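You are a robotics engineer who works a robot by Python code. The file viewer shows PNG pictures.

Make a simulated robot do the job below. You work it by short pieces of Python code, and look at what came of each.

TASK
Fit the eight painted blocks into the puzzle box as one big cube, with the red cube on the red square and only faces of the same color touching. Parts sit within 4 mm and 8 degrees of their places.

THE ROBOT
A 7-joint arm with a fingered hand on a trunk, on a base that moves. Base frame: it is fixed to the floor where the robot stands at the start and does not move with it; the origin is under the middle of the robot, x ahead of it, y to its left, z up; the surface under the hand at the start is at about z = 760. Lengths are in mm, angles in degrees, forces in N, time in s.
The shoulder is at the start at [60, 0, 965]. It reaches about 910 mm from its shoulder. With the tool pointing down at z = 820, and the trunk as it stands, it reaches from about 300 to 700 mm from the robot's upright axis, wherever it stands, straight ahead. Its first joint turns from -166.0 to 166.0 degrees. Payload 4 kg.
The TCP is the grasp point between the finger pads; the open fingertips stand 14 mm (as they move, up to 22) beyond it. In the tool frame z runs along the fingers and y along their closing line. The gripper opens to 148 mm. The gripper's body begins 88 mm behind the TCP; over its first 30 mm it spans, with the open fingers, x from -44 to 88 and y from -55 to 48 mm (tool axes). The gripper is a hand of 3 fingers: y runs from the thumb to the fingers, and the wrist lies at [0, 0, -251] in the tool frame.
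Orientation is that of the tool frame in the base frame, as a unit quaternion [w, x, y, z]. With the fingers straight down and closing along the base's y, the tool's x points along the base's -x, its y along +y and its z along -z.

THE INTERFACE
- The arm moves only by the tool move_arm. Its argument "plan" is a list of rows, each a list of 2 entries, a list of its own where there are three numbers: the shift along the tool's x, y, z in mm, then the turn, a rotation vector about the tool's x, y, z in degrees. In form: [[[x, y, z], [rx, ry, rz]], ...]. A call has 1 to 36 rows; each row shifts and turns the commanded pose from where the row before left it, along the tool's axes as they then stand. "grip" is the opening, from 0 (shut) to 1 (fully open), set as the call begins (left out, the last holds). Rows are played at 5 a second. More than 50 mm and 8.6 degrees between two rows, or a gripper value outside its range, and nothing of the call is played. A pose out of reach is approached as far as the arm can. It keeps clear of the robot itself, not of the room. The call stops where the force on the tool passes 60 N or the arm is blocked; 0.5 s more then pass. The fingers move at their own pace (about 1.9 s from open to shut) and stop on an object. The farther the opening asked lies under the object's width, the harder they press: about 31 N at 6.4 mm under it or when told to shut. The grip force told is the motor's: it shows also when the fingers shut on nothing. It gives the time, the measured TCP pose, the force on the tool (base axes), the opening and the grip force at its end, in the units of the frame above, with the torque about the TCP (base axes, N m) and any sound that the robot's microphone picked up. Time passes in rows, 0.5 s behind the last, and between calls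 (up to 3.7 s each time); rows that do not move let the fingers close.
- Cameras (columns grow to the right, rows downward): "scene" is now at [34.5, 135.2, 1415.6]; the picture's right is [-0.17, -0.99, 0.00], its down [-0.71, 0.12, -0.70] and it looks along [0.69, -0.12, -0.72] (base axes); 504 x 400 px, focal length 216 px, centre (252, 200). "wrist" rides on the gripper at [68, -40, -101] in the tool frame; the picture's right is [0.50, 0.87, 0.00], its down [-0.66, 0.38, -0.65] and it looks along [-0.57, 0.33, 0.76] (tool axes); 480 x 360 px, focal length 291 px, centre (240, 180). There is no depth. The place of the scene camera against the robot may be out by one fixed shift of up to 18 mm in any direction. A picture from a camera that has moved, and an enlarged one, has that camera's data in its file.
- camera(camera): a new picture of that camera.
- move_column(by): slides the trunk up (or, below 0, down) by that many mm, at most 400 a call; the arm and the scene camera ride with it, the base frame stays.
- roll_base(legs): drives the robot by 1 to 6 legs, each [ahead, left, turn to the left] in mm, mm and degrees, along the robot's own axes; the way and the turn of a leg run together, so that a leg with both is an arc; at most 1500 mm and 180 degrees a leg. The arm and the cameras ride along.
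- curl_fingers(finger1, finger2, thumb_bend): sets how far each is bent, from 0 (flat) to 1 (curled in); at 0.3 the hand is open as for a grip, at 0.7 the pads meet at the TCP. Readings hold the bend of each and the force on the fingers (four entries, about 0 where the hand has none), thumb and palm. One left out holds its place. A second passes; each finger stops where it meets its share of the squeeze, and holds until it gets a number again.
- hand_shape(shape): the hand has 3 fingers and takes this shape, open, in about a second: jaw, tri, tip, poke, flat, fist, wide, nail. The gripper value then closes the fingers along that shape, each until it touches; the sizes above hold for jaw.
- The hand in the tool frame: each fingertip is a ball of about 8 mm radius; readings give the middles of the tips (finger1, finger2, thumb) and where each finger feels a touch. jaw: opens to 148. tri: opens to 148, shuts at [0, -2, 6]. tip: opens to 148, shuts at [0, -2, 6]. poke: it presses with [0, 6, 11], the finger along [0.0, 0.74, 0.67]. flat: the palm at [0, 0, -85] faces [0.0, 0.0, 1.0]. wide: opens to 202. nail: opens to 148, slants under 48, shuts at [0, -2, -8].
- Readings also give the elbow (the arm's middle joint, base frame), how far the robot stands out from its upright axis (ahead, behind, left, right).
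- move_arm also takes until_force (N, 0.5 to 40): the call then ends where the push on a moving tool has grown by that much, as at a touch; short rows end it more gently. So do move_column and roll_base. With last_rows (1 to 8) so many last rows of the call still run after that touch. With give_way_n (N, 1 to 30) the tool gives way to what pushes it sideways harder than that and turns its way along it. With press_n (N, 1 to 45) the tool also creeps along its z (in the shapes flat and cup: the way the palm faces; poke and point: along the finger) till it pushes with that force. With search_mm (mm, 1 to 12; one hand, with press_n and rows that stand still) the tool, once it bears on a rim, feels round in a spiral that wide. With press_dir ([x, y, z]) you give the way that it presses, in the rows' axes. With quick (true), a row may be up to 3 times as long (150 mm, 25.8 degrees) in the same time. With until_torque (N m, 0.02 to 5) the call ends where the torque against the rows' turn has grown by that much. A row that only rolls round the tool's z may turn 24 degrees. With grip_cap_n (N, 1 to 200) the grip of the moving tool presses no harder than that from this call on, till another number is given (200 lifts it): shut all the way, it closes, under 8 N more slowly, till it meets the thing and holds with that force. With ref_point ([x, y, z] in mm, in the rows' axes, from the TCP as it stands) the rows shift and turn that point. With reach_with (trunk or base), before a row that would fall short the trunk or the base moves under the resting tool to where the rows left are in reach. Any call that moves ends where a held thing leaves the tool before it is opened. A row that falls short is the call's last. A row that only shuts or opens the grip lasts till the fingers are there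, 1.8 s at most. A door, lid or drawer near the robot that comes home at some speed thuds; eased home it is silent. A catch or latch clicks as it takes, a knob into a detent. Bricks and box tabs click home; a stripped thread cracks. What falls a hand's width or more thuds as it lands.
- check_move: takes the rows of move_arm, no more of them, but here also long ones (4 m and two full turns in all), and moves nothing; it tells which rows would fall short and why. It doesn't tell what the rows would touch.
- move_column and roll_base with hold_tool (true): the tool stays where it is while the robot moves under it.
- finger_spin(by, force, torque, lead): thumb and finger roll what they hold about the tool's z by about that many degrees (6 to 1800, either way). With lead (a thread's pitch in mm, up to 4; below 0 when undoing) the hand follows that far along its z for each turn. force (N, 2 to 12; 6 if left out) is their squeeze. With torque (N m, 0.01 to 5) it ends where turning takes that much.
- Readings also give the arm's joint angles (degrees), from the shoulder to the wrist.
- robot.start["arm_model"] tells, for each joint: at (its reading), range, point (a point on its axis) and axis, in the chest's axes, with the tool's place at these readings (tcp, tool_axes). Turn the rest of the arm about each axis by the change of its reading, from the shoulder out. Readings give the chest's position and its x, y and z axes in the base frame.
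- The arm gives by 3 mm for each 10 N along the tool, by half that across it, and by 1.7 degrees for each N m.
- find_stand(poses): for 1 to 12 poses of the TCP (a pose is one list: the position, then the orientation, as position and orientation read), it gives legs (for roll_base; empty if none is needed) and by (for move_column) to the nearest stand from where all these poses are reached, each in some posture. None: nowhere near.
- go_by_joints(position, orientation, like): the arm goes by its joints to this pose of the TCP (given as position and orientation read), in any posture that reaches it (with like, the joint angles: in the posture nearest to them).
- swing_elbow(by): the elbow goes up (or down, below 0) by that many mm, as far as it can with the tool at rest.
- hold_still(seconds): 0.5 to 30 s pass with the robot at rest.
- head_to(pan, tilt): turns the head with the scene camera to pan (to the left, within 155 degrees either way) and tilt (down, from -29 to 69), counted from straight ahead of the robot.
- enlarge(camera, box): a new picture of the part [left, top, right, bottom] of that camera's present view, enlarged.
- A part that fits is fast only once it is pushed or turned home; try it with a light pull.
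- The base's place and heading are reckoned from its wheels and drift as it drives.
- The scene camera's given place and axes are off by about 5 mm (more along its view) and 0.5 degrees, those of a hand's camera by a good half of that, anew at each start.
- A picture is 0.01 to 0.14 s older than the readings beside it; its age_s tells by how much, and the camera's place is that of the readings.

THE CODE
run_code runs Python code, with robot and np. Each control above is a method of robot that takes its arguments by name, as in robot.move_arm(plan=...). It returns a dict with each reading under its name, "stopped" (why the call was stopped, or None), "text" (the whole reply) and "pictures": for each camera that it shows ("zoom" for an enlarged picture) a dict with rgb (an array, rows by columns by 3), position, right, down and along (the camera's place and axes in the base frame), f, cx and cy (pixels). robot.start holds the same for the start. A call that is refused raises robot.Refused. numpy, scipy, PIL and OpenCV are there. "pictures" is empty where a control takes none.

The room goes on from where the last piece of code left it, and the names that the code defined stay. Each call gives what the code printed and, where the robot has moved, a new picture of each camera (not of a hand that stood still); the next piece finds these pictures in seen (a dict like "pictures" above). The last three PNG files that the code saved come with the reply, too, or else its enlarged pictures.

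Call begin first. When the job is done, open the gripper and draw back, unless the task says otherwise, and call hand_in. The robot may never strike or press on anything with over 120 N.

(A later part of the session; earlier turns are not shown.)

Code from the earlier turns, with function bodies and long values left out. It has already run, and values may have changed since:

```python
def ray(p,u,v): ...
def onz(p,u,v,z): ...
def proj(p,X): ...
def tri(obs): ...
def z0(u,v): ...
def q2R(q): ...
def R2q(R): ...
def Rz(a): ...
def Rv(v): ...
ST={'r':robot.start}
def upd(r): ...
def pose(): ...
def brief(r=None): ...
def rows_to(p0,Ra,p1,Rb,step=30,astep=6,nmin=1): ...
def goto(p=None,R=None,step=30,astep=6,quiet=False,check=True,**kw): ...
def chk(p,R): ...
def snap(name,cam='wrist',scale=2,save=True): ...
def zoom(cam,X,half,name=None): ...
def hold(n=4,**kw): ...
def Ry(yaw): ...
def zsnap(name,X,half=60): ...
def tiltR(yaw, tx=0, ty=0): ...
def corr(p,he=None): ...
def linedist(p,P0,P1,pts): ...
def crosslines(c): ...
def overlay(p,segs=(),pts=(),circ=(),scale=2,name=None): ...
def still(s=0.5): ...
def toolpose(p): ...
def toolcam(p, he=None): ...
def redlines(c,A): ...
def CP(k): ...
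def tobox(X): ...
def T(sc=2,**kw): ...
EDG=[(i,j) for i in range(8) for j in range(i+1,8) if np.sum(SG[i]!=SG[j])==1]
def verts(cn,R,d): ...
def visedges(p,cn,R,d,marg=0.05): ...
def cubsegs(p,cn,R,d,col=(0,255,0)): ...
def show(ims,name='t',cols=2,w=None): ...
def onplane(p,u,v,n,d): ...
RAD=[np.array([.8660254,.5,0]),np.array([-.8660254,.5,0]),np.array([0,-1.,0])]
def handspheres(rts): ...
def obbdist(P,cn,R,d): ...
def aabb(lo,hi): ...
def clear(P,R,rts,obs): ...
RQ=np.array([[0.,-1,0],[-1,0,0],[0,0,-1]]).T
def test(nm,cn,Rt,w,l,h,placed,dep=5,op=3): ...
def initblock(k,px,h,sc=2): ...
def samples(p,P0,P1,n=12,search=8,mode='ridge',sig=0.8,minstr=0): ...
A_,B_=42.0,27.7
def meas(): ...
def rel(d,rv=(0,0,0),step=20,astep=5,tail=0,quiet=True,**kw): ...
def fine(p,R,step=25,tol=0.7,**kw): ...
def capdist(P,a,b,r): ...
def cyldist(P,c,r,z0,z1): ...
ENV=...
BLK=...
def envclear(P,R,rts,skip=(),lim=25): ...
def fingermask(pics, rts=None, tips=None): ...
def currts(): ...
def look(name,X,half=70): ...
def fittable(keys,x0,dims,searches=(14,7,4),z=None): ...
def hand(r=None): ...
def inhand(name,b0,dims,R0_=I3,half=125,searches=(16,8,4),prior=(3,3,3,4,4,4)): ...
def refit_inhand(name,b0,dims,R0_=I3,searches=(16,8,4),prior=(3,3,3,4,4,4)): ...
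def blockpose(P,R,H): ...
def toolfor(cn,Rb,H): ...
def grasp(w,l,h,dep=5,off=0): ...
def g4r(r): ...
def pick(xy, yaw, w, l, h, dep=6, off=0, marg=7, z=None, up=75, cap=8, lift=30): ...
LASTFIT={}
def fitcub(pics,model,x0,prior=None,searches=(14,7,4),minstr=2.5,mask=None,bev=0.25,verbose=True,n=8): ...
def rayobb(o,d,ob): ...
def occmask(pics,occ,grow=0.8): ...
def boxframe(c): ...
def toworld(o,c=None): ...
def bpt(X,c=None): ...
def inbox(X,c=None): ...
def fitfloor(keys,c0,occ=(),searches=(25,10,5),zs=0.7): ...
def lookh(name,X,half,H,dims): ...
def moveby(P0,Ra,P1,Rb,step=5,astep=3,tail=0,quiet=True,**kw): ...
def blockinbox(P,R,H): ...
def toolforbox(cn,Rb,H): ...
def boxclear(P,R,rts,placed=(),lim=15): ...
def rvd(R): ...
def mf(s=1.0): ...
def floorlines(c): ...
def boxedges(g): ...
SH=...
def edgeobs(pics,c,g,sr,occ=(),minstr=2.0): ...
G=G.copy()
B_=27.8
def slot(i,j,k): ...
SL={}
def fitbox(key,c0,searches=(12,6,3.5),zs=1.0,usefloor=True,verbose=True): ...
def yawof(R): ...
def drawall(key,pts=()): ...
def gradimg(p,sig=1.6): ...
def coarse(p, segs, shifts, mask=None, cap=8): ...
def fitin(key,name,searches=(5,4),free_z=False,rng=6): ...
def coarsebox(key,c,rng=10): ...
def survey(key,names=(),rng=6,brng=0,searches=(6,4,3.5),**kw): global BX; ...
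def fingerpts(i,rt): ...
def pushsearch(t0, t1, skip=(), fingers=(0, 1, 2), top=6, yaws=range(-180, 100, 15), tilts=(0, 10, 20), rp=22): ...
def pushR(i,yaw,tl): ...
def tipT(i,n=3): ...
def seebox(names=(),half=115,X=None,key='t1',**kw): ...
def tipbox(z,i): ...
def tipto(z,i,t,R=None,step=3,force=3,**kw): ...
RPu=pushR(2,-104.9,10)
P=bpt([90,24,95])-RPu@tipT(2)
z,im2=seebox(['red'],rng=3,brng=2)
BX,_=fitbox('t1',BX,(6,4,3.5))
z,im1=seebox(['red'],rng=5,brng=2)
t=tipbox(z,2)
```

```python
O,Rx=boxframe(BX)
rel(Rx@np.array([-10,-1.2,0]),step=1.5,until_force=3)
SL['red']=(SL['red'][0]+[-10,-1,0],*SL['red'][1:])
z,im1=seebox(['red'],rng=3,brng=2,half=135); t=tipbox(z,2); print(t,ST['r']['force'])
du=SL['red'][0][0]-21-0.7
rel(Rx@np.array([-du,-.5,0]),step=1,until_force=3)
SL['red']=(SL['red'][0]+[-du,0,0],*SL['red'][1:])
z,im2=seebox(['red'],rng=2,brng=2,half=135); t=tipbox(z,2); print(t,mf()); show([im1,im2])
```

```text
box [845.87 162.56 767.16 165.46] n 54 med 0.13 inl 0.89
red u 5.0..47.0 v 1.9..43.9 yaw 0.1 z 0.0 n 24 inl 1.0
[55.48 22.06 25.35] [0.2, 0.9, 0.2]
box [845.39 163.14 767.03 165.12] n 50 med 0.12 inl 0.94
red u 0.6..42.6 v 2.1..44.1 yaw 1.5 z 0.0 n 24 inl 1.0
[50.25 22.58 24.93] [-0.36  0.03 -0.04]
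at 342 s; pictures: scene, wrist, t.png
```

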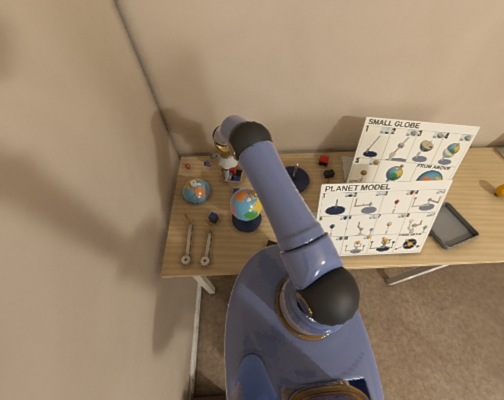

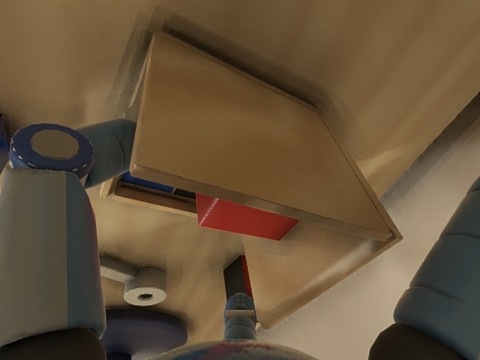

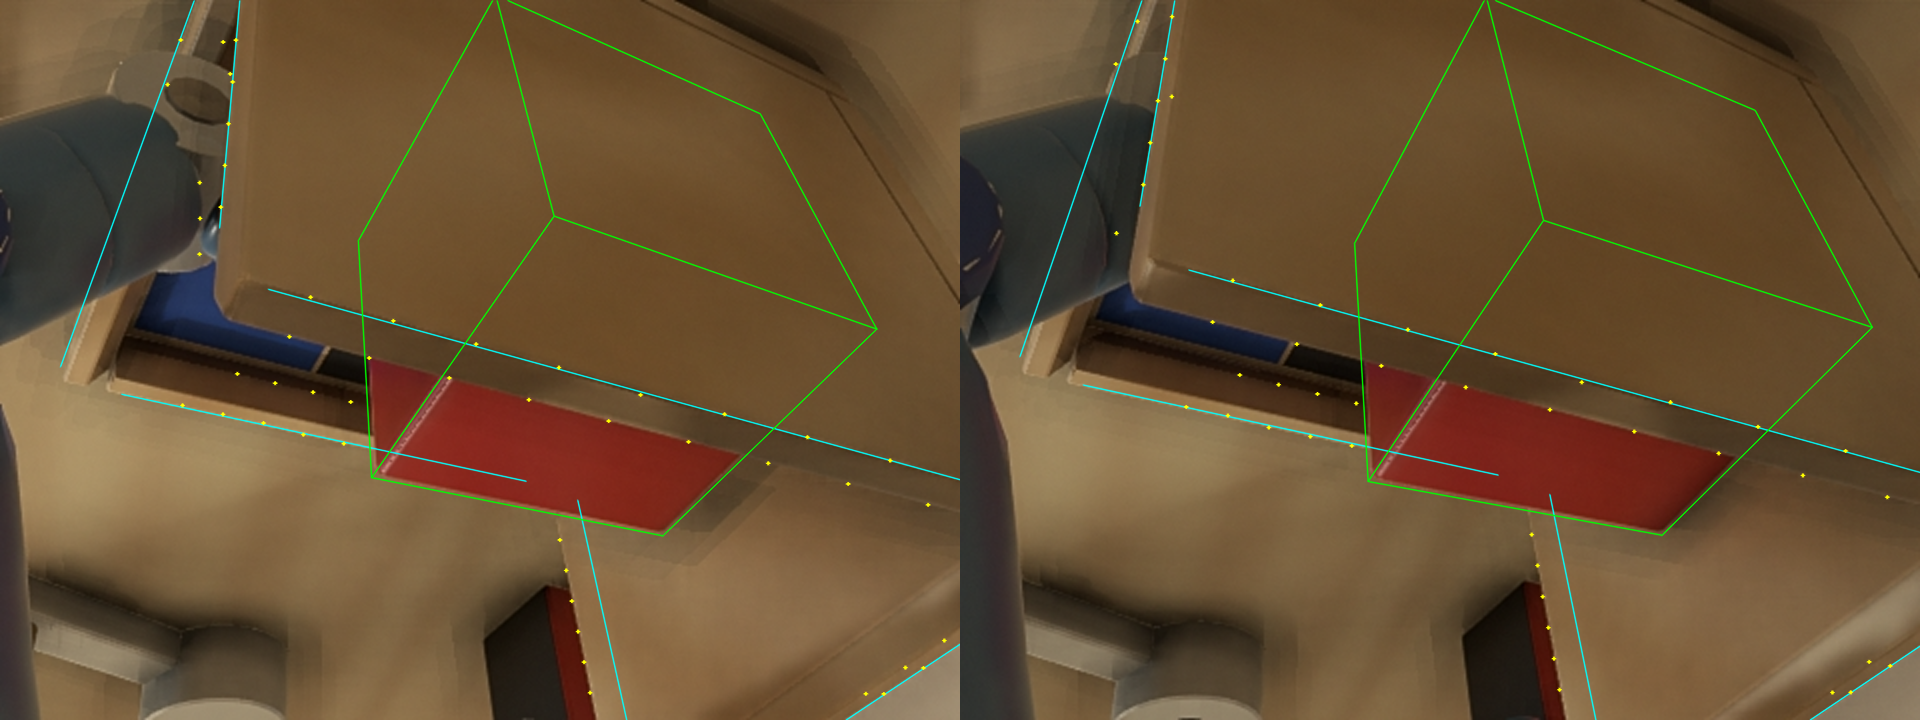

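```python
rel(Rx@np.array([8,2,0]),step=3); rel(Rx@np.array([4,4,95]),step=12)
hold(6,grip=0.8)
def view(yaw=-14.8,z=925,back=28,names=None,rng=3,brng=3,half=80,key='t1',go=True):
    R=Ry(yaw); cdir=R@np.array([.866,-.5,0]); P=bpt([36,36,0])+cdir*back; P[2]=z
    if go: goto(P,R,step=20,quiet=True)
    zz,im=seebox(list(SL) if names is None else names,half=half,rng=rng,brng=brng,key=key); return im
im1=view(0); im2=view(40,back=15); show([im1,im2])
```

```text
box [845.56 162.26 767.43 165.78] n 111 med 0.15 inl 0.82
red u 0.5..42.5 v 1.8..43.8 yaw 0.7 z 0.0 n 94 inl 0.84
box [845.51 163.55 767.16 165.17] n 119 med 0.1 inl 0.92
red u 1.5..43.5 v 1.7..43.7 yaw 0.5 z 0.0 n 74 inl 0.97
at 353 s; pictures: scene, wrist, t.png
```

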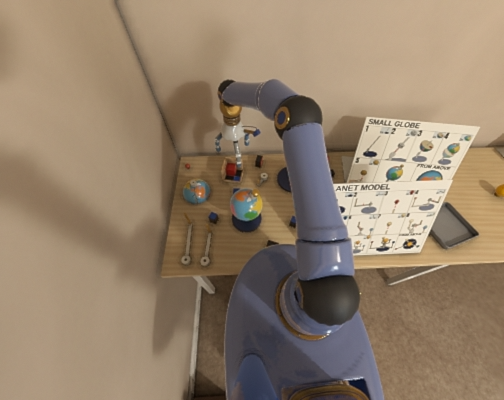

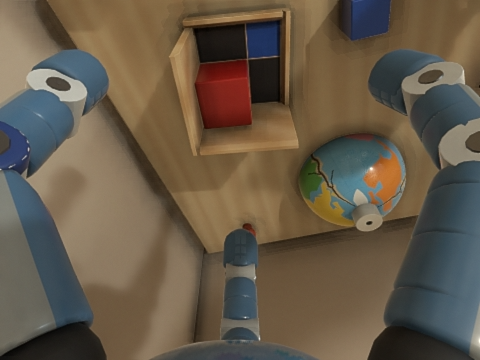

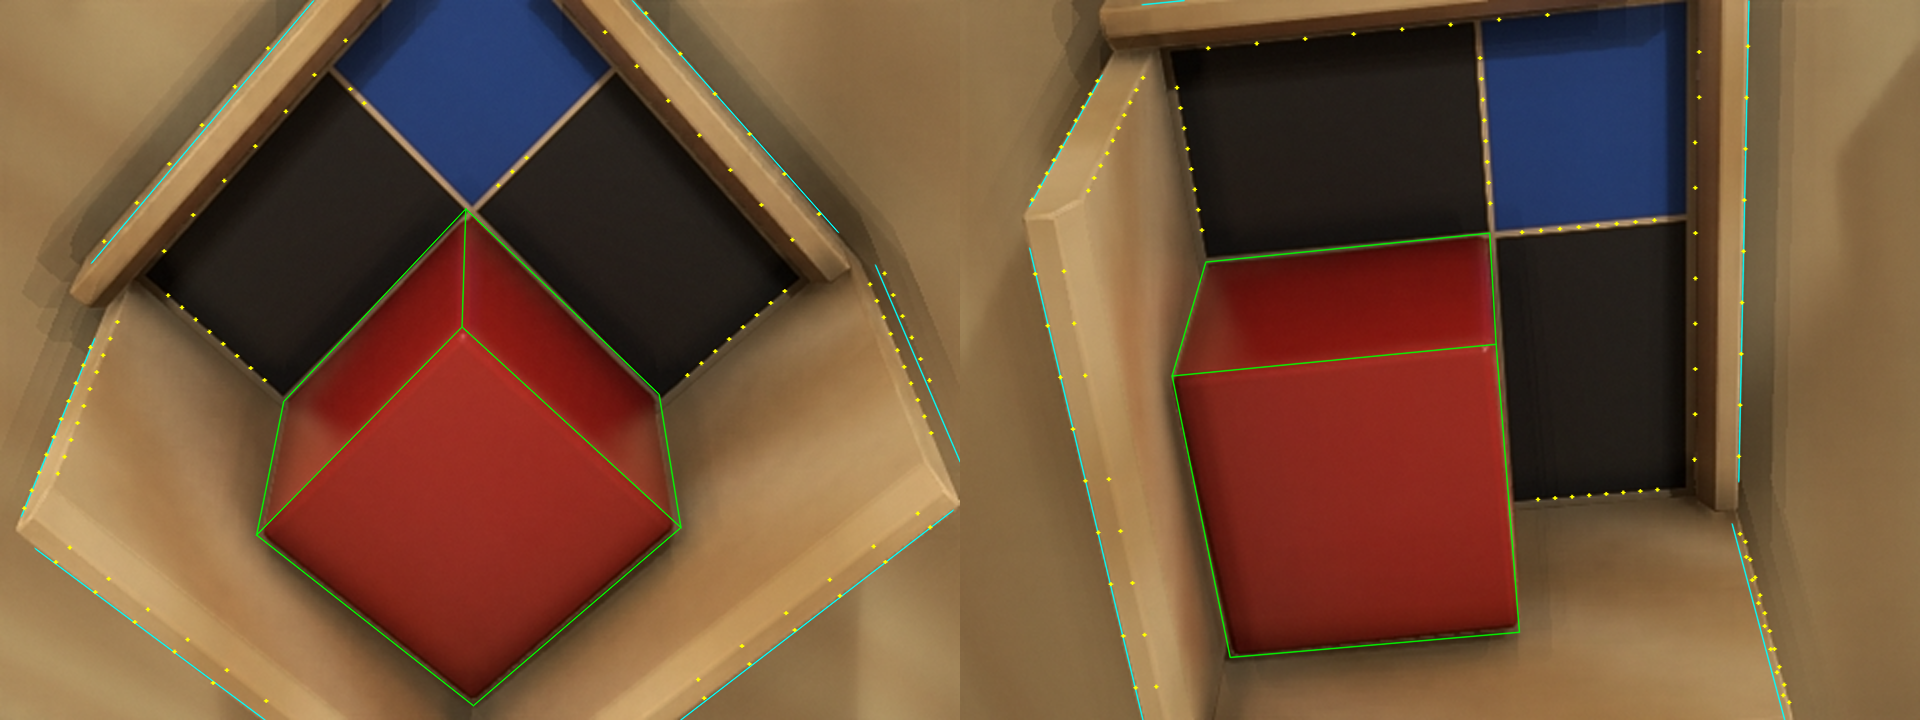

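```python
def coarsebox(key,c,rng=10,yaws=(0,)):
    p=CP(key); occ=[toworld(o,c) for o in list(SH.values())+list(SL.values())]+([p['held']] if 'held' in p else [])
    segs=[(bpt(a,c),bpt(b,c),1) for a,b in boxedges(G)[:6]+boxedges(G)[10:]]
    for k,o in SL.items():
        w=toworld(o,c); V=verts(w[0],w[1],np.array(w[2])-.7); segs+=[(V[EDG[e][0]],V[EDG[e][1]],.7) for e,sil in visedges(p,*w)]
    gr=[(a,b,y) for a in np.arange(-rng,rng+.1,.5) for b in np.arange(-rng,rng+.1,.5) for y in yaws]
    i,s_=coarse(p,segs,[(np.array([a,b,0]),Rz(y),c[:3]) for a,b,y in gr],occmask([p],occ,0),cap=4)
    return c+[gr[i][0],gr[i][1],0,gr[i][2]]
ENV['wall']=lambda P:(978+0.064*(P[:,1]-84))-P[:,0]
ENV['box']=lambda P:obbdist(P,*toworld(aabb([-6,-6,-6],[79,79,71])))
TZ=759.5
def fittable(keys,x0,dims,searches=(6,4),z=None,rng=7):
    z=TZ if z is None else z; pics=[CP(k) for k in keys]; mask=fingermask(pics) if 'tool' in pics[0] else None
    model=lambda x:(np.array([x[0],x[1],z+dims[2]/2]),Rz(x[2]),dims)
    x0=np.array(x0,float)
    if rng:
        p=pics[0]; w=model(x0); V=verts(w[0],w[1],np.array(dims)-.7)
        segs=[(V[EDG[e][0]],V[EDG[e][1]],1 if sil else .6) for e,sil in visedges(p,*w)]
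        gr=[(a,b,y) for a in np.arange(-rng,rng+.1,.8) for b in np.arange(-rng,rng+.1,.8) for y in (-6,-3,0,3,6)]
        i,s_=coarse(p,segs,[(np.array([a,b,0]),Rz(y),w[0]) for a,b,y in gr],mask,cap=12); x0=x0+gr[i]; LASTFIT['score']=s_
    return fitcub(pics,model,x0,bev=0.35,searches=searches,mask=mask,prior=[5,5,8])
def pick(xy,yaw,w,l,h,dep=6,off=0,marg=7,z=None,up=75,cap=8,lift=30,skip=(),tol=7):
    z=TZ if z is None else z
    b,rts=grasp(w,l,h,dep,off); ro=max((w/2+8+marg*.866)/.866,l/2-b[1]+8+marg)
    dims=[w,l,h]; x=np.array([xy[0],xy[1],yaw],float); allims=[]
    def tgt(hgt): R=Ry(x[2]); return np.array([x[0],x[1],z+h/2+hgt])-R@b,R
    P,R=tgt(0); print('clear',envclear(P,R,[ro]*3,skip),envclear(P+[0,0,40],R,[ro]*3,skip))
    r=fine(*tgt(up),step=15,grip=g4r(ro),tol=2)
    for hgt in (20,0,None):
        if r['stopped']: show(allims); return None
        zz=look('pk',[x[0],x[1],z+h/2],80 if hgt==20 else 105)
        x2,ims=fittable(['pk'],x,dims,z=z,rng=7 if hgt==20 else 2.4); allims+=ims
        if np.linalg.norm(x2[:2]-x[:2])>tol or LASTFIT['inl']<0.7 or LASTFIT['n']<25 or LASTFIT['score']<3.5:
            print('block not where expected',LASTFIT); show(allims); return None
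        x=x2
        if hgt is None:
            e=tgt(0)[0]-zz['tool'][0]; print('at grasp err',e)
            if np.linalg.norm(e[:2])>1.0: moveby(*zz['tool'],zz['tool'][0]+[e[0],e[1],0],zz['tool'][1])
        else: r=moveby(*zz['tool'],*tgt(hgt),step=4,until_force=4)
    hold(8,grip=0,grip_cap_n=cap); hand()
    rel([0,0,lift],step=6); hand()
    H,ims=inhand('h',b,dims,prior=(3,3,3,1.5,1.5,1.5),searches=(10,6,4)); show(allims+ims,cols=2,w=1600)
    return H
goto([870,70,940],Ry(-109.4),step=20)
H=pick([916,42],-109.4,B_,A_,A_,dep=5,skip=('RB2',))
```

```text
t 358.6 stop None p [871.2, 69.9, 940.7] y [ 0.94 -0.33  0.  ] z [ 0.  0. -1.] F [0.0, 1.0, 0.6] gap 116.9 gf 0.1 J [-6.3, 55.4, 1.8, 59.4, -1.6, 64.9, 27.2]
clear {'wall': (15.1, 3)} {'wall': (15.1, 3)}
fine err [-0.92  0.3   0.68] [ 0.01 -0.06 -0.11] J [-3.9, 69.2, 1.6, 43.7, -1.7, 67.1, 24.1]
fit [ 915.78   41.01 -109.84] n 76 med 0.14 inl 0.91
fit [ 915.26   40.31 -109.18] n 63 med 0.13 inl 1.0
fit [ 916.22   39.32 -109.35] n 69 med 0.08 inl 1.0
at grasp err [-0.17  0.62  0.71]
tips [[19.2, 9.9, 5.7], [-20.0, 10.3, 5.4], [0.6, -16.5, 5.0]] r [21.6 22.5 16.5] bend [0.63, 0.63, 0.65] ff [6.9, 7.0, 0.1, 0.0, 5.2, 0.1] gf 7.7 gap 24.7
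   touch: [[14.5, 10.2, 5.4], [-13.9, 10.0, 6.1], [-0.2, -10.3, 4.5]]
tips [[19.2, 9.9, 5.7], [-18.8, 10.7, 5.7], [0.6, -16.5, 5.0]] r [21.6 21.6 16.5] bend [0.63, 0.62, 0.65] ff [7.7, 7.5, 0.0, 0.1, 4.8, 0.1] gf 8.3 gap 24.5
   touch: [[14.3, 10.2, 5.7], [-14.7, 10.2, 7.0], [0.4, -9.1, 6.2]]
fit [-0.87 11.08 20.18  1.7   1.16 -1.37] n 73 med 0.06 inl 0.95
at 373 s; pictures: scene, wrist, t.png
```

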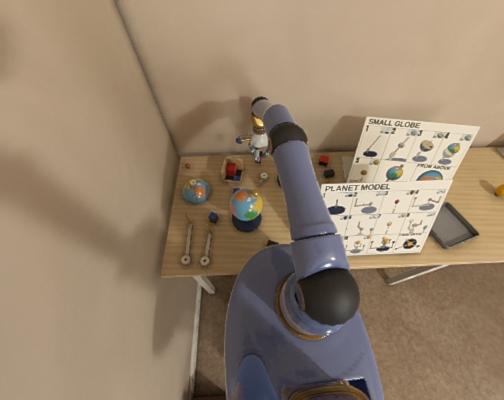

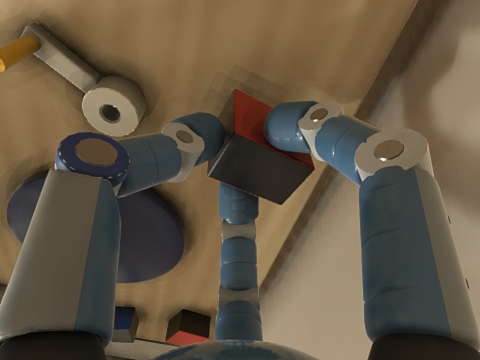

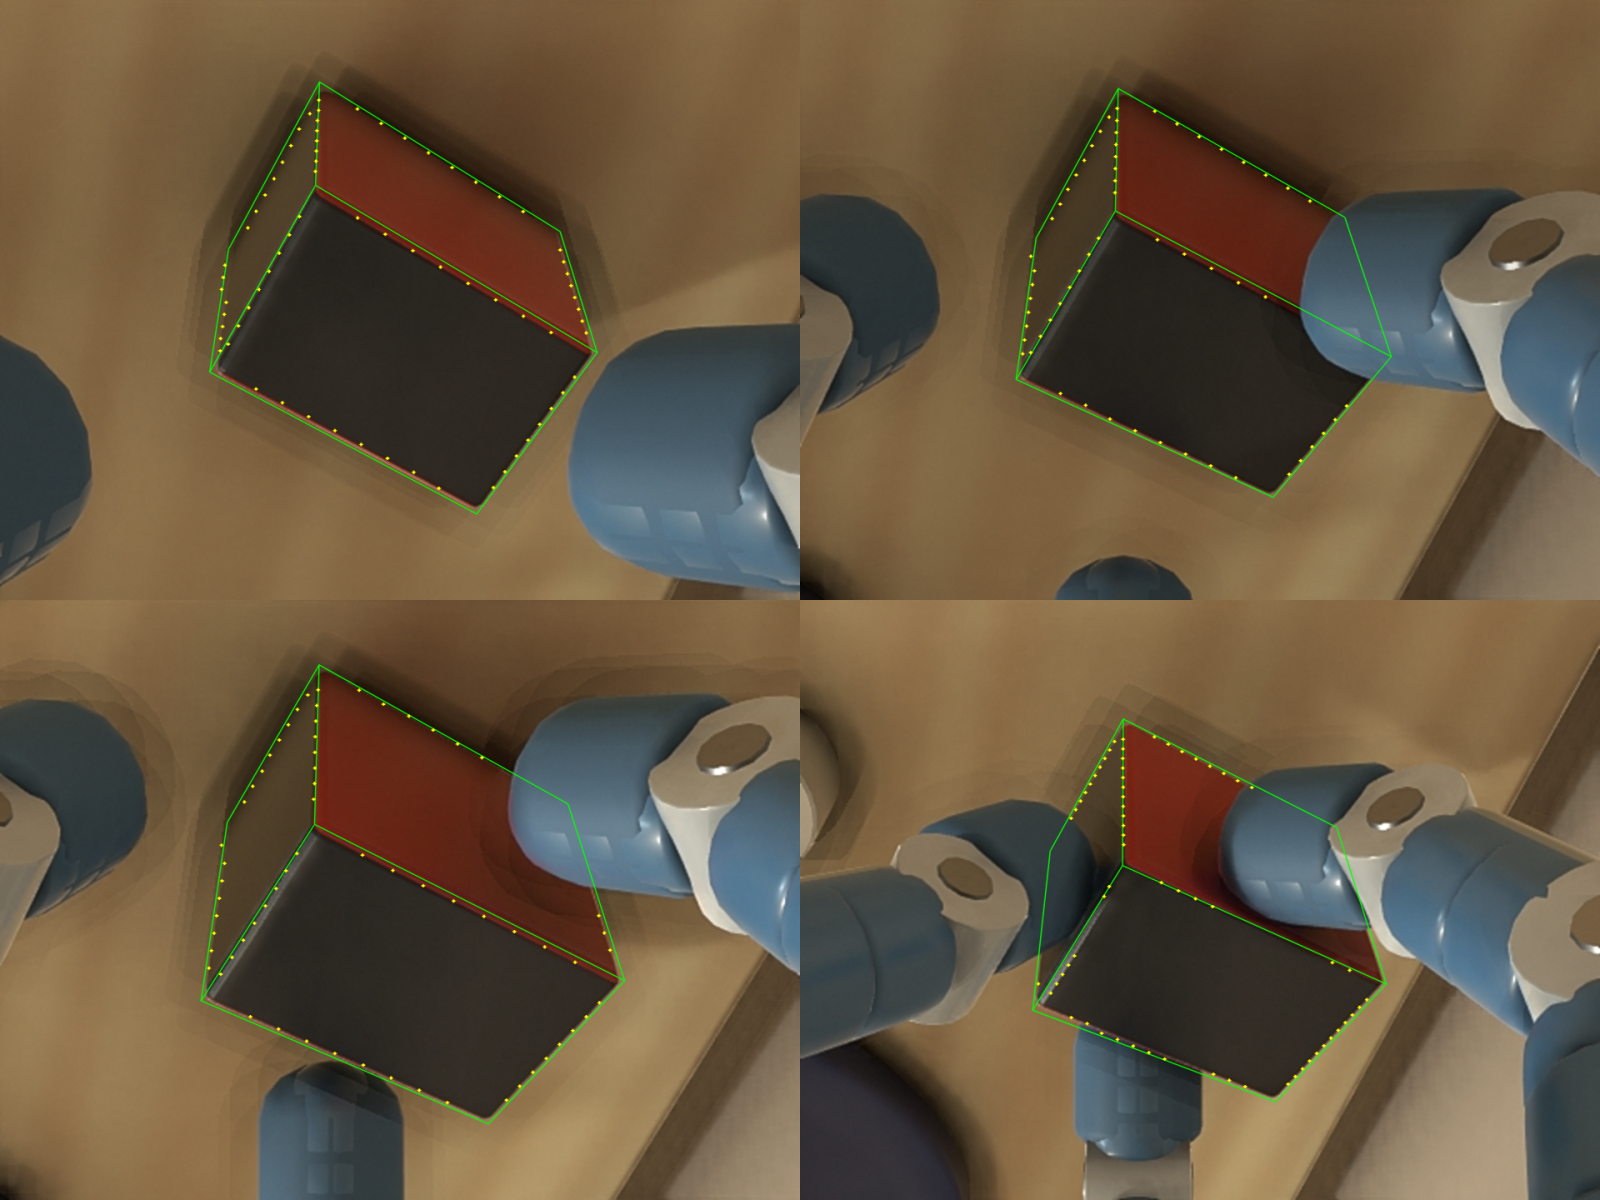

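```python
del BLK['RB2']
def stage(cn,Rb,H,dims,z=None,names=(),half=125,force=3,step=4,brng=2,rng=0,X=None):
    P,R=toolforbox(cn,Rb,H)
    if z is None: r=fine(P,R,step=15,tol=2)
    else: r=moveby(*z['tool'],P,R,step=step,until_force=force)
    return measure(cn,Rb,H,dims,names,half,brng,rng,X)
def measure(cn,Rb,H,dims,names=(),half=125,brng=2,rng=0,X=None):
    z=lookh('t1',bpt([36,36,35] if X is None else X),half,H,dims)
    im=survey('t1',names,rng=rng,brng=brng)
    cb,Rm=blockinbox(*z['tool'],H); V=verts(cb,Rm,dims)
    print('held err',cb-cn,rvd(Rm@Rb.T),'u %.1f..%.1f v %.1f..%.1f zmin %.1f'%(V[:,0].min(),V[:,0].max(),V[:,1].min(),V[:,1].max(),V[:,2].min()),boxclear(*z['tool'],currts(),list(SL),lim=8))
    return z,im
D=[B_,A_,A_]
rel([0,0,90],step=15)
H,imh=inhand('h',[-.3,11.1,20.2],D,prior=(2,2,2,1.5,1.5,1.5),searches=(8,5,4)); hand()
cnT=np.array([22.8,58.4,21]); RbT=RQ
for dz in (80,50,16): print(boxclear(*toolforbox(cnT+[0,0,dz],RbT,H),[24,24,18],['red']),envclear(*toolforbox(cnT+[0,0,dz],RbT,H),[24,24,18],skip=('box',)))
z,im=stage(cnT+[4,3,85],RbT,H,D,names=['red'],rng=2); show(imh+[im])
```

```text
fit [-0.92 11.14 20.2   1.54  1.02 -1.15] n 73 med 0.07 inl 0.96
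tips [[19.2, 9.9, 5.7], [-18.8, 10.7, 5.7], [0.6, -16.5, 5.0]] r [21.6 21.6 16.5] bend [0.63, 0.62, 0.65] ff [7.7, 7.6, 0.0, 0.0, 4.1, 0.0] gf 8.3 gap 24.5
   touch: [[14.0, 9.4, 6.5], [-13.6, 11.4, 6.1], [-0.2, -10.1, 4.9]]
{} {}
{} {}
{'wallX': (3.9, 0), 'wallY': (10.7, 0), 'red': (0.8, 0)} {}
fine err [-0.55 -1.8  -0.23] [-0.19 -0.13  0.16] J [-14.9, 57.0, 0.9, 65.4, -2.7, 56.9, 32.7]
box [846.82 164.04 765.98 165.37] n 67 med 0.07 inl 0.91
red u 1.3..43.3 v 2.3..44.3 yaw 1.2 z 0.0 n 56 inl 0.95
held err [ 1.06 -2.27  1.24] [-0.15 -0.16 -0.41] u 6.7..49.0 v 45.0..73.2 zmin 86.1 {}
at 378 s; pictures: scene, wrist, t.png
```

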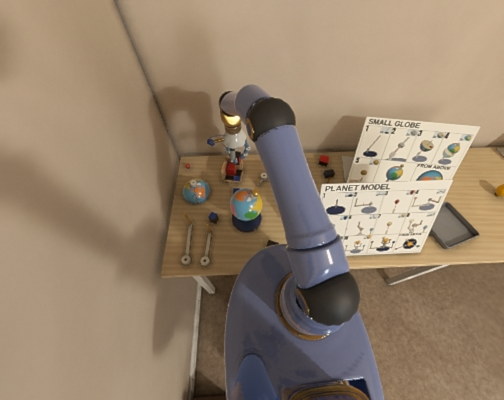

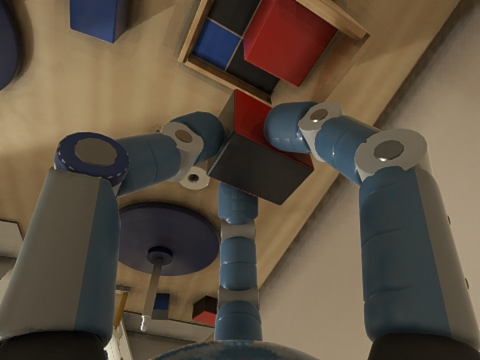

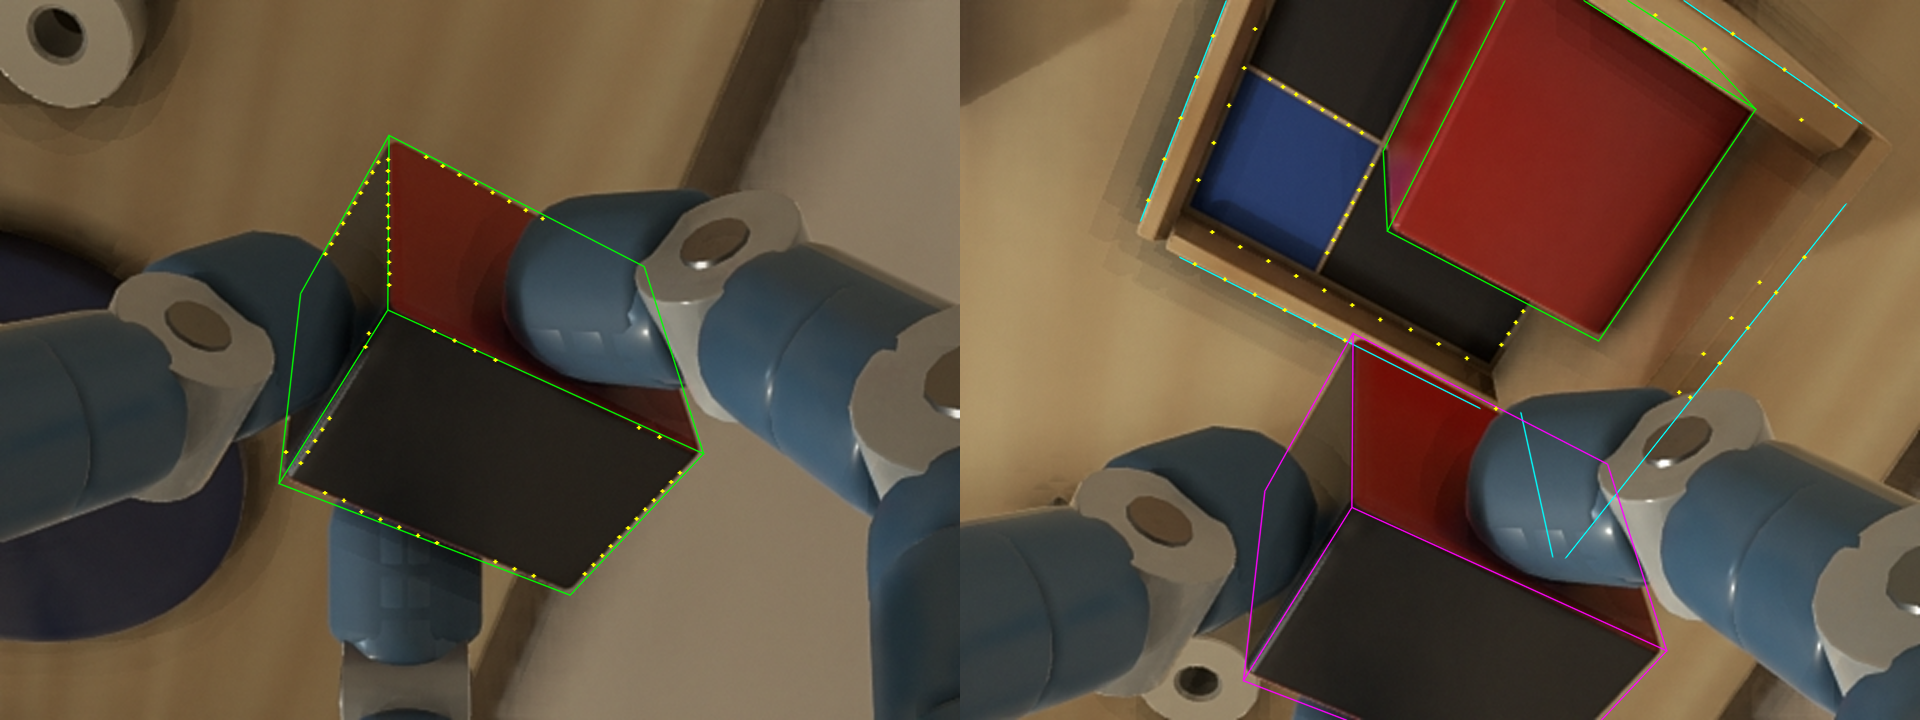

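```python
H[3:]*=0.5
z,im1=stage(cnT+[3,3,48],RbT,H,D,z,names=['red'],rng=1.5)
z,im2=stage(cnT+[2,2.5,20],RbT,H,D,z,names=['red'],rng=1.5,step=3); show([im1,im2]); hand()
```

```text
box [846.96 162.04 766.13 165.11] n 54 med 0.06 inl 0.94
red u 1.4..43.4 v 1.6..43.6 yaw 0.7 z 0.0 n 59 inl 1.0
held err [-1.2   0.86  0.77] [-0.12  0.49  0.23] u 3.4..45.8 v 48.2..76.3 zmin 48.6 {}
box [846.74 163.45 767.02 165.56] n 40 med 0.08 inl 0.95
red u 1.3..43.3 v 1.7..43.7 yaw -0.0 z 0.0 n 40 inl 0.98
held err [ 0.08 -1.79 -0.42] [ 0.14  0.02 -0.18] u 3.8..45.9 v 45.1..73.1 zmin 19.5 {'red': (4.6, 0)}
tips [[18.4, 9.3, 5.2], [-19.6, 9.9, 6.5], [0.6, -16.5, 5.0]] r [20.6 21.9 16.5] bend [0.63, 0.63, 0.65] ff [8.3, 8.5, 0.0, 0.1, 2.9, 0.0] gf 7.9 gap 24.8
   touch: [[14.1, 10.4, 6.2], [-14.0, 10.3, 6.1], [0.3, -10.2, 4.7]]
at 384 s; pictures: scene, wrist, t.png
```

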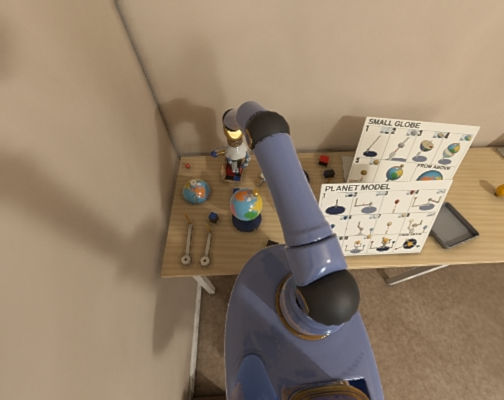

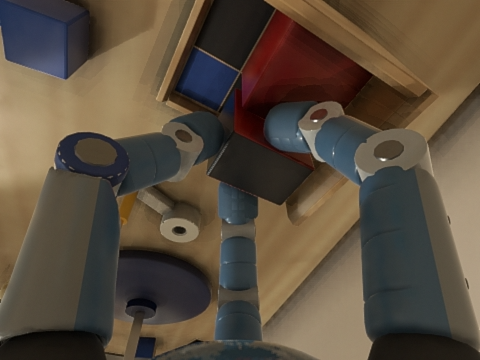

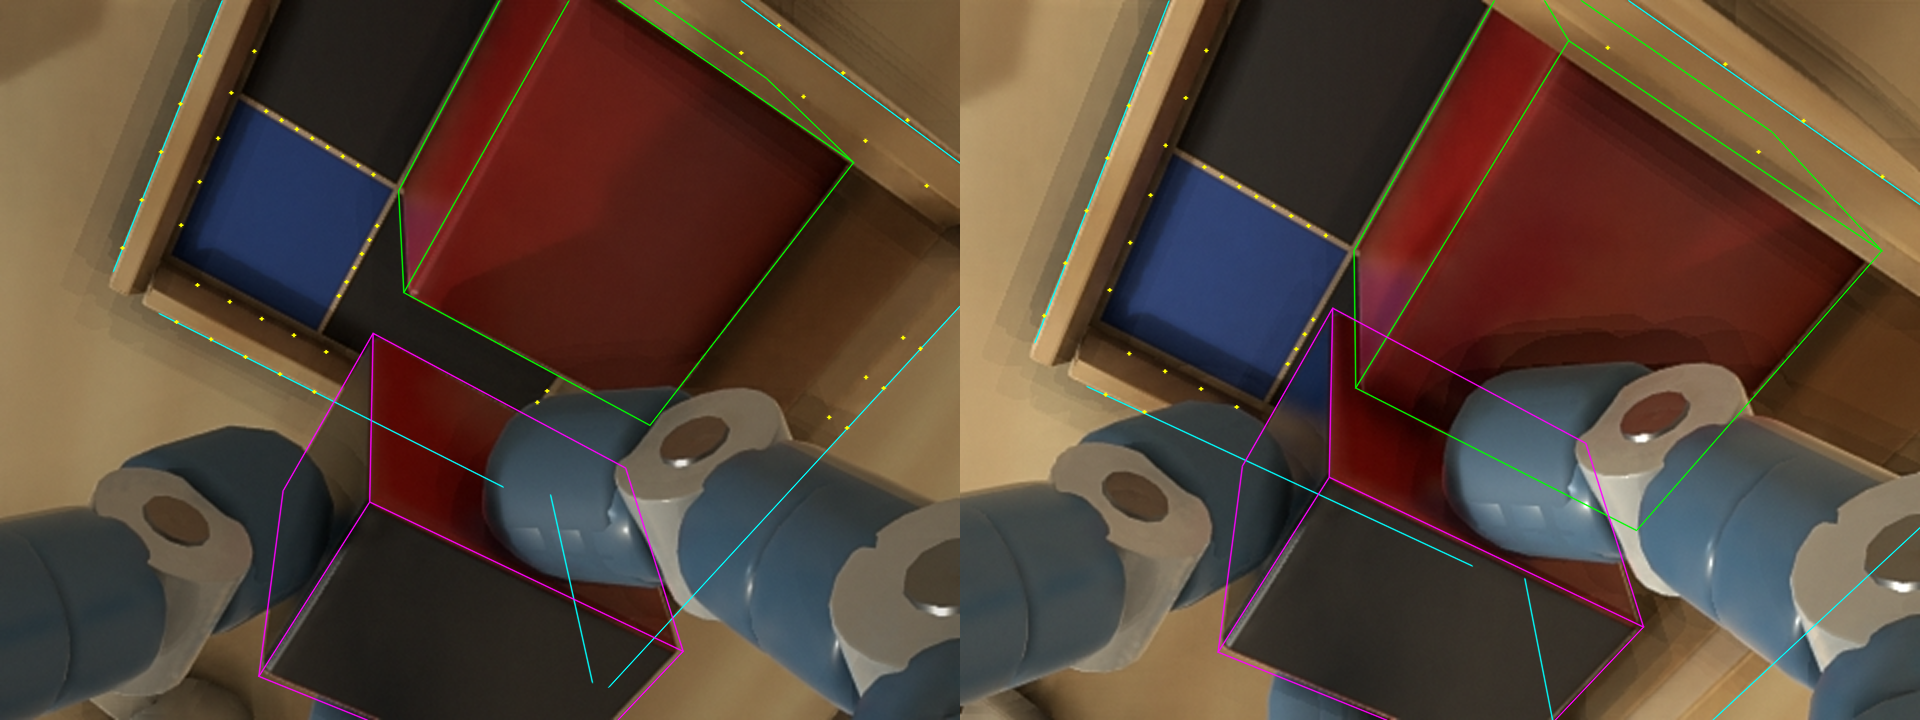

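```python
tg=np.array([22.6,56.6,21+18.5])
z,im1=stage(tg,RbT,H,D,z,names=['red'],rng=1.5,step=1,force=2.5); print(mf())
z,im2=stage(tg,RbT,H,D,z,names=['red'],rng=1.5,step=1,force=2.5); print(mf()); show([im1,im2]); hand()
```

```text
box [846.58 162.57 766.49 165.37] n 43 med 0.06 inl 0.91
red u 1.3..43.3 v 1.5..43.5 yaw -0.6 z 0.0 n 40 inl 1.0
held err [ 1.68  0.88 -0.35] [ 0.05 -0.04 -0.02] u 3.3..45.3 v 43.5..71.4 zmin 18.1 {'wallX': (6.5, 0), 'red': (3.2, 0)}
[ 0.12  0.24 -0.3 ]
box [845.99 162.82 766.51 165.46] n 46 med 0.06 inl 0.93
red u 1.3..43.3 v 0.5..42.5 yaw -0.6 z 0.0 n 39 inl 1.0
held err [ 0.42 -0.14 -0.14] [ 0.11 -0.08 -0.02] u 2.0..44.1 v 42.5..70.4 zmin 18.3 {'wallX': (5.4, 0), 'red': (3.3, 0)}
[-0.17 -0.95  0.21]
tips [[19.5, 9.9, 5.4], [-20.1, 9.9, 5.7], [0.6, -16.5, 5.0]] r [21.8 22.4 16.5] bend [0.63, 0.63, 0.65] ff [8.5, 9.5, 0.0, 0.1, 3.1, 0.0] gf 7.4 gap 24.9
   touch: [[14.0, 10.0, 5.9], [-13.2, 10.2, 4.9], [0.6, -9.9, 4.8]]
at 389 s; pictures: scene, wrist, t.png
```

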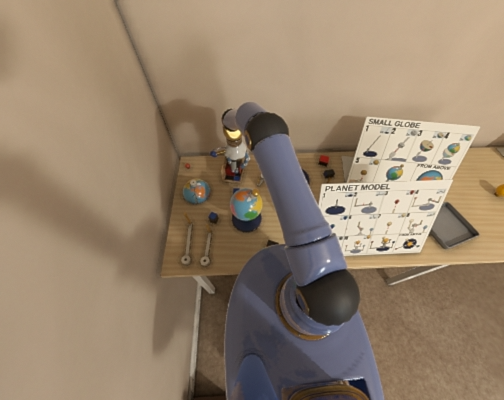

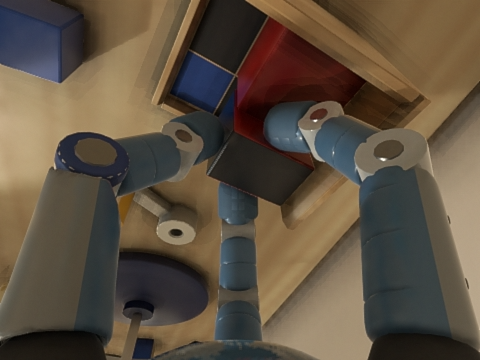

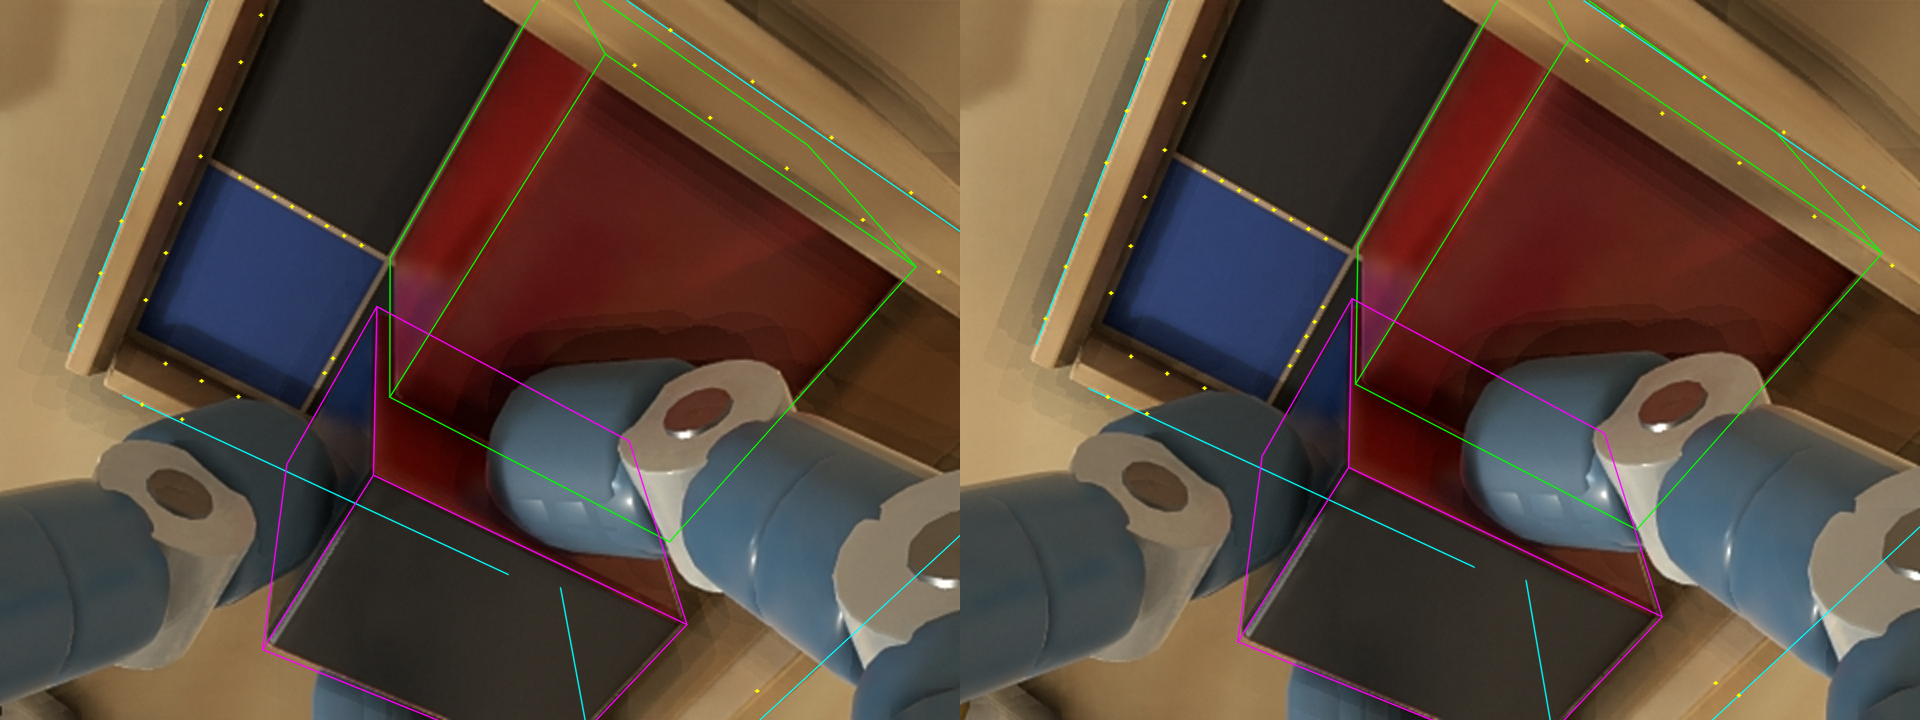

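```python
def relbox(d,**kw):
    O,Rx=boxframe(BX); return rel(Rx@np.array(d,float),**kw)
relbox([-0.8,0.9,-2],step=1)
z,im1=measure(tg,RbT,H,D,['red'],rng=1); print(mf())
for i in range(7):
    rel([0,0,-0.8]); f=mf(); print(f,ST['r']['position'],ST['r']['finger forces'])
    if f[2]>0.5: break
z,im2=measure(tg,RbT,H,D,['red'],rng=1); show([im1,im2]); hand()
```

```text
box [846.51 161.99 767.79 165.23] n 41 med 0.03 inl 0.9
red u 1.1..43.1 v 0.5..42.5 yaw -1.1 z 0.0 n 41 inl 0.98
held err [-1.97  0.14 -1.  ] [-0.09 -0.02  0.1 ] u -0.4..41.7 v 42.8..70.7 zmin 17.5 {'wallX': (3.4, 0), 'red': (2.5, 0)}
[-1.3   0.42  2.7 ]
[-1.61  0.18  2.48] [853.6, 147.1, 823.9] [12.0, 9.3, 0.1, 0.1, 3.9, 0.0]
box [846.61 162.06 767.98 165.27] n 46 med 0.05 inl 0.91
red u 1.2..43.2 v 0.6..42.6 yaw -0.9 z 0.0 n 41 inl 1.0
held err [-1.88  0.14 -1.2 ] [-0.09 -0.02  0.08] u -0.3..41.7 v 42.8..70.7 zmin 17.3 {'wallX': (3.4, 0), 'red': (2.4, 0)}
tips [[19.1, 9.0, 5.1], [-20.1, 9.9, 5.7], [0.1, -17.0, 4.7]] r [21.  22.4 17. ] bend [0.63, 0.63, 0.65] ff [12.0, 8.9, 0.0, 0.0, 3.5, 0.0] gf 8.2 gap 24.6
   touch: [[15.3, 8.4, 5.9], [-14.0, 10.0, 4.8], [0.3, -10.9, 6.0]]
at 393 s; pictures: scene, wrist, t.png
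```

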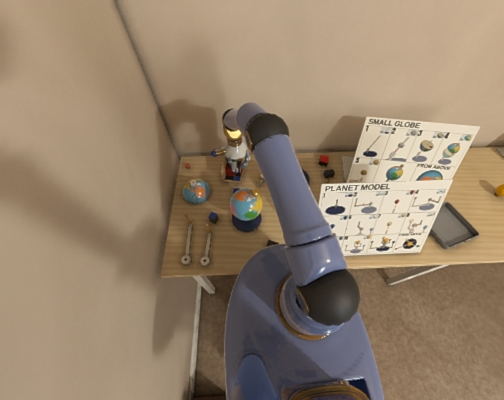

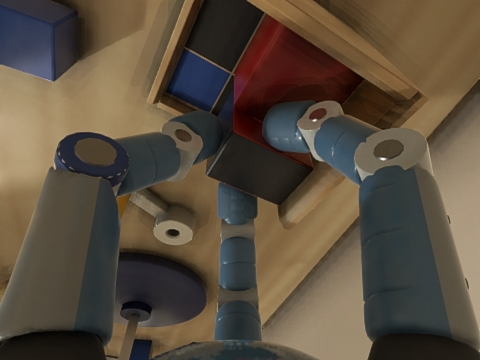

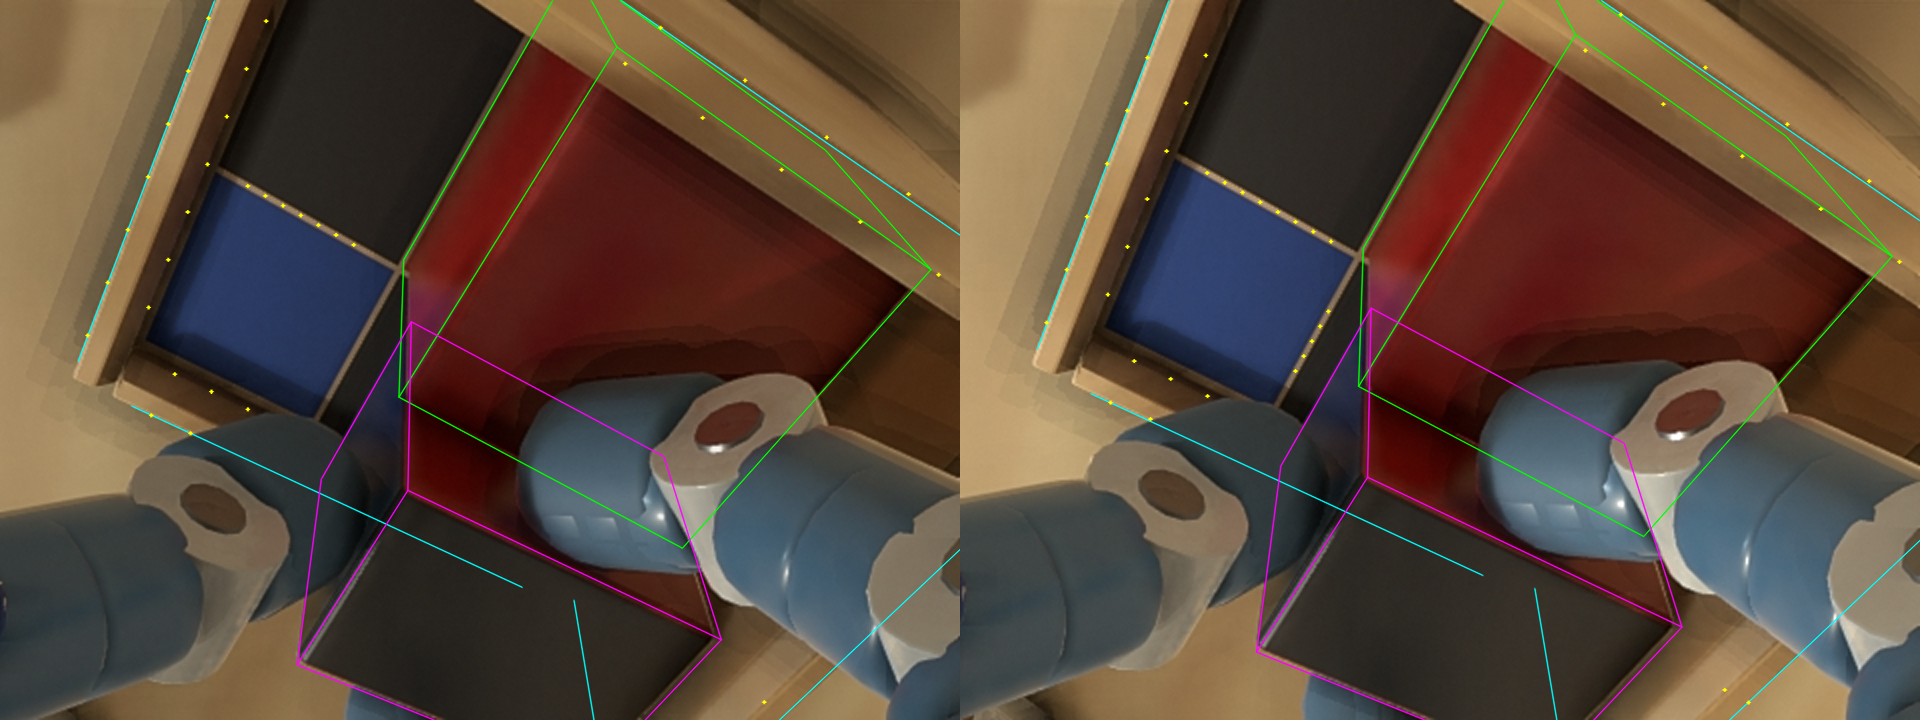

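```python
relbox([0.8,0.4,1.0],step=1); print(mf())
hold(6,grip=0,grip_cap_n=2.5); hand()
z,im1=measure(tg,RbT,H,D,['red'],rng=1); print(mf())
H2,im2=inhand('h',H[:3],D,prior=(2,2,2,1.5,1.5,1.5),searches=(5,4)); show([im1]+im2)
```

```text
[0.08 0.49 2.98]
tips [[19.9, 9.9, 5.9], [-20.1, 9.1, 5.4], [0.1, -17.9, 6.1]] r [22.2 22.  17.9] bend [0.63, 0.62, 0.64] ff [7.2, 3.4, 0.0, 0.0, 0.6, 0.1] gf 2.2 gap 24.6
   touch: [[16.1, 9.6, 10.0], [-14.0, 9.4, 6.1], [-0.3, -10.8, 5.5]]
box [846.87 161.67 767.47 165.31] n 38 med 0.04 inl 0.89
red u 1.3..43.3 v 0.6..42.6 yaw -1.1 z 0.0 n 40 inl 0.98
held err [-1.55  1.07 -0.97] [-0.13  0.16  0.06] u -0.0..42.1 v 43.7..71.6 zmin 17.4 {'wallX': (3.1, 0), 'red': (2.6, 0)}
[-0.06  0.57  3.26]
fit [-1.38 10.87 20.58  1.43  1.64 -1.03] n 74 med 0.06 inl 0.95
at 399 s; pictures: scene, wrist, t.png
```

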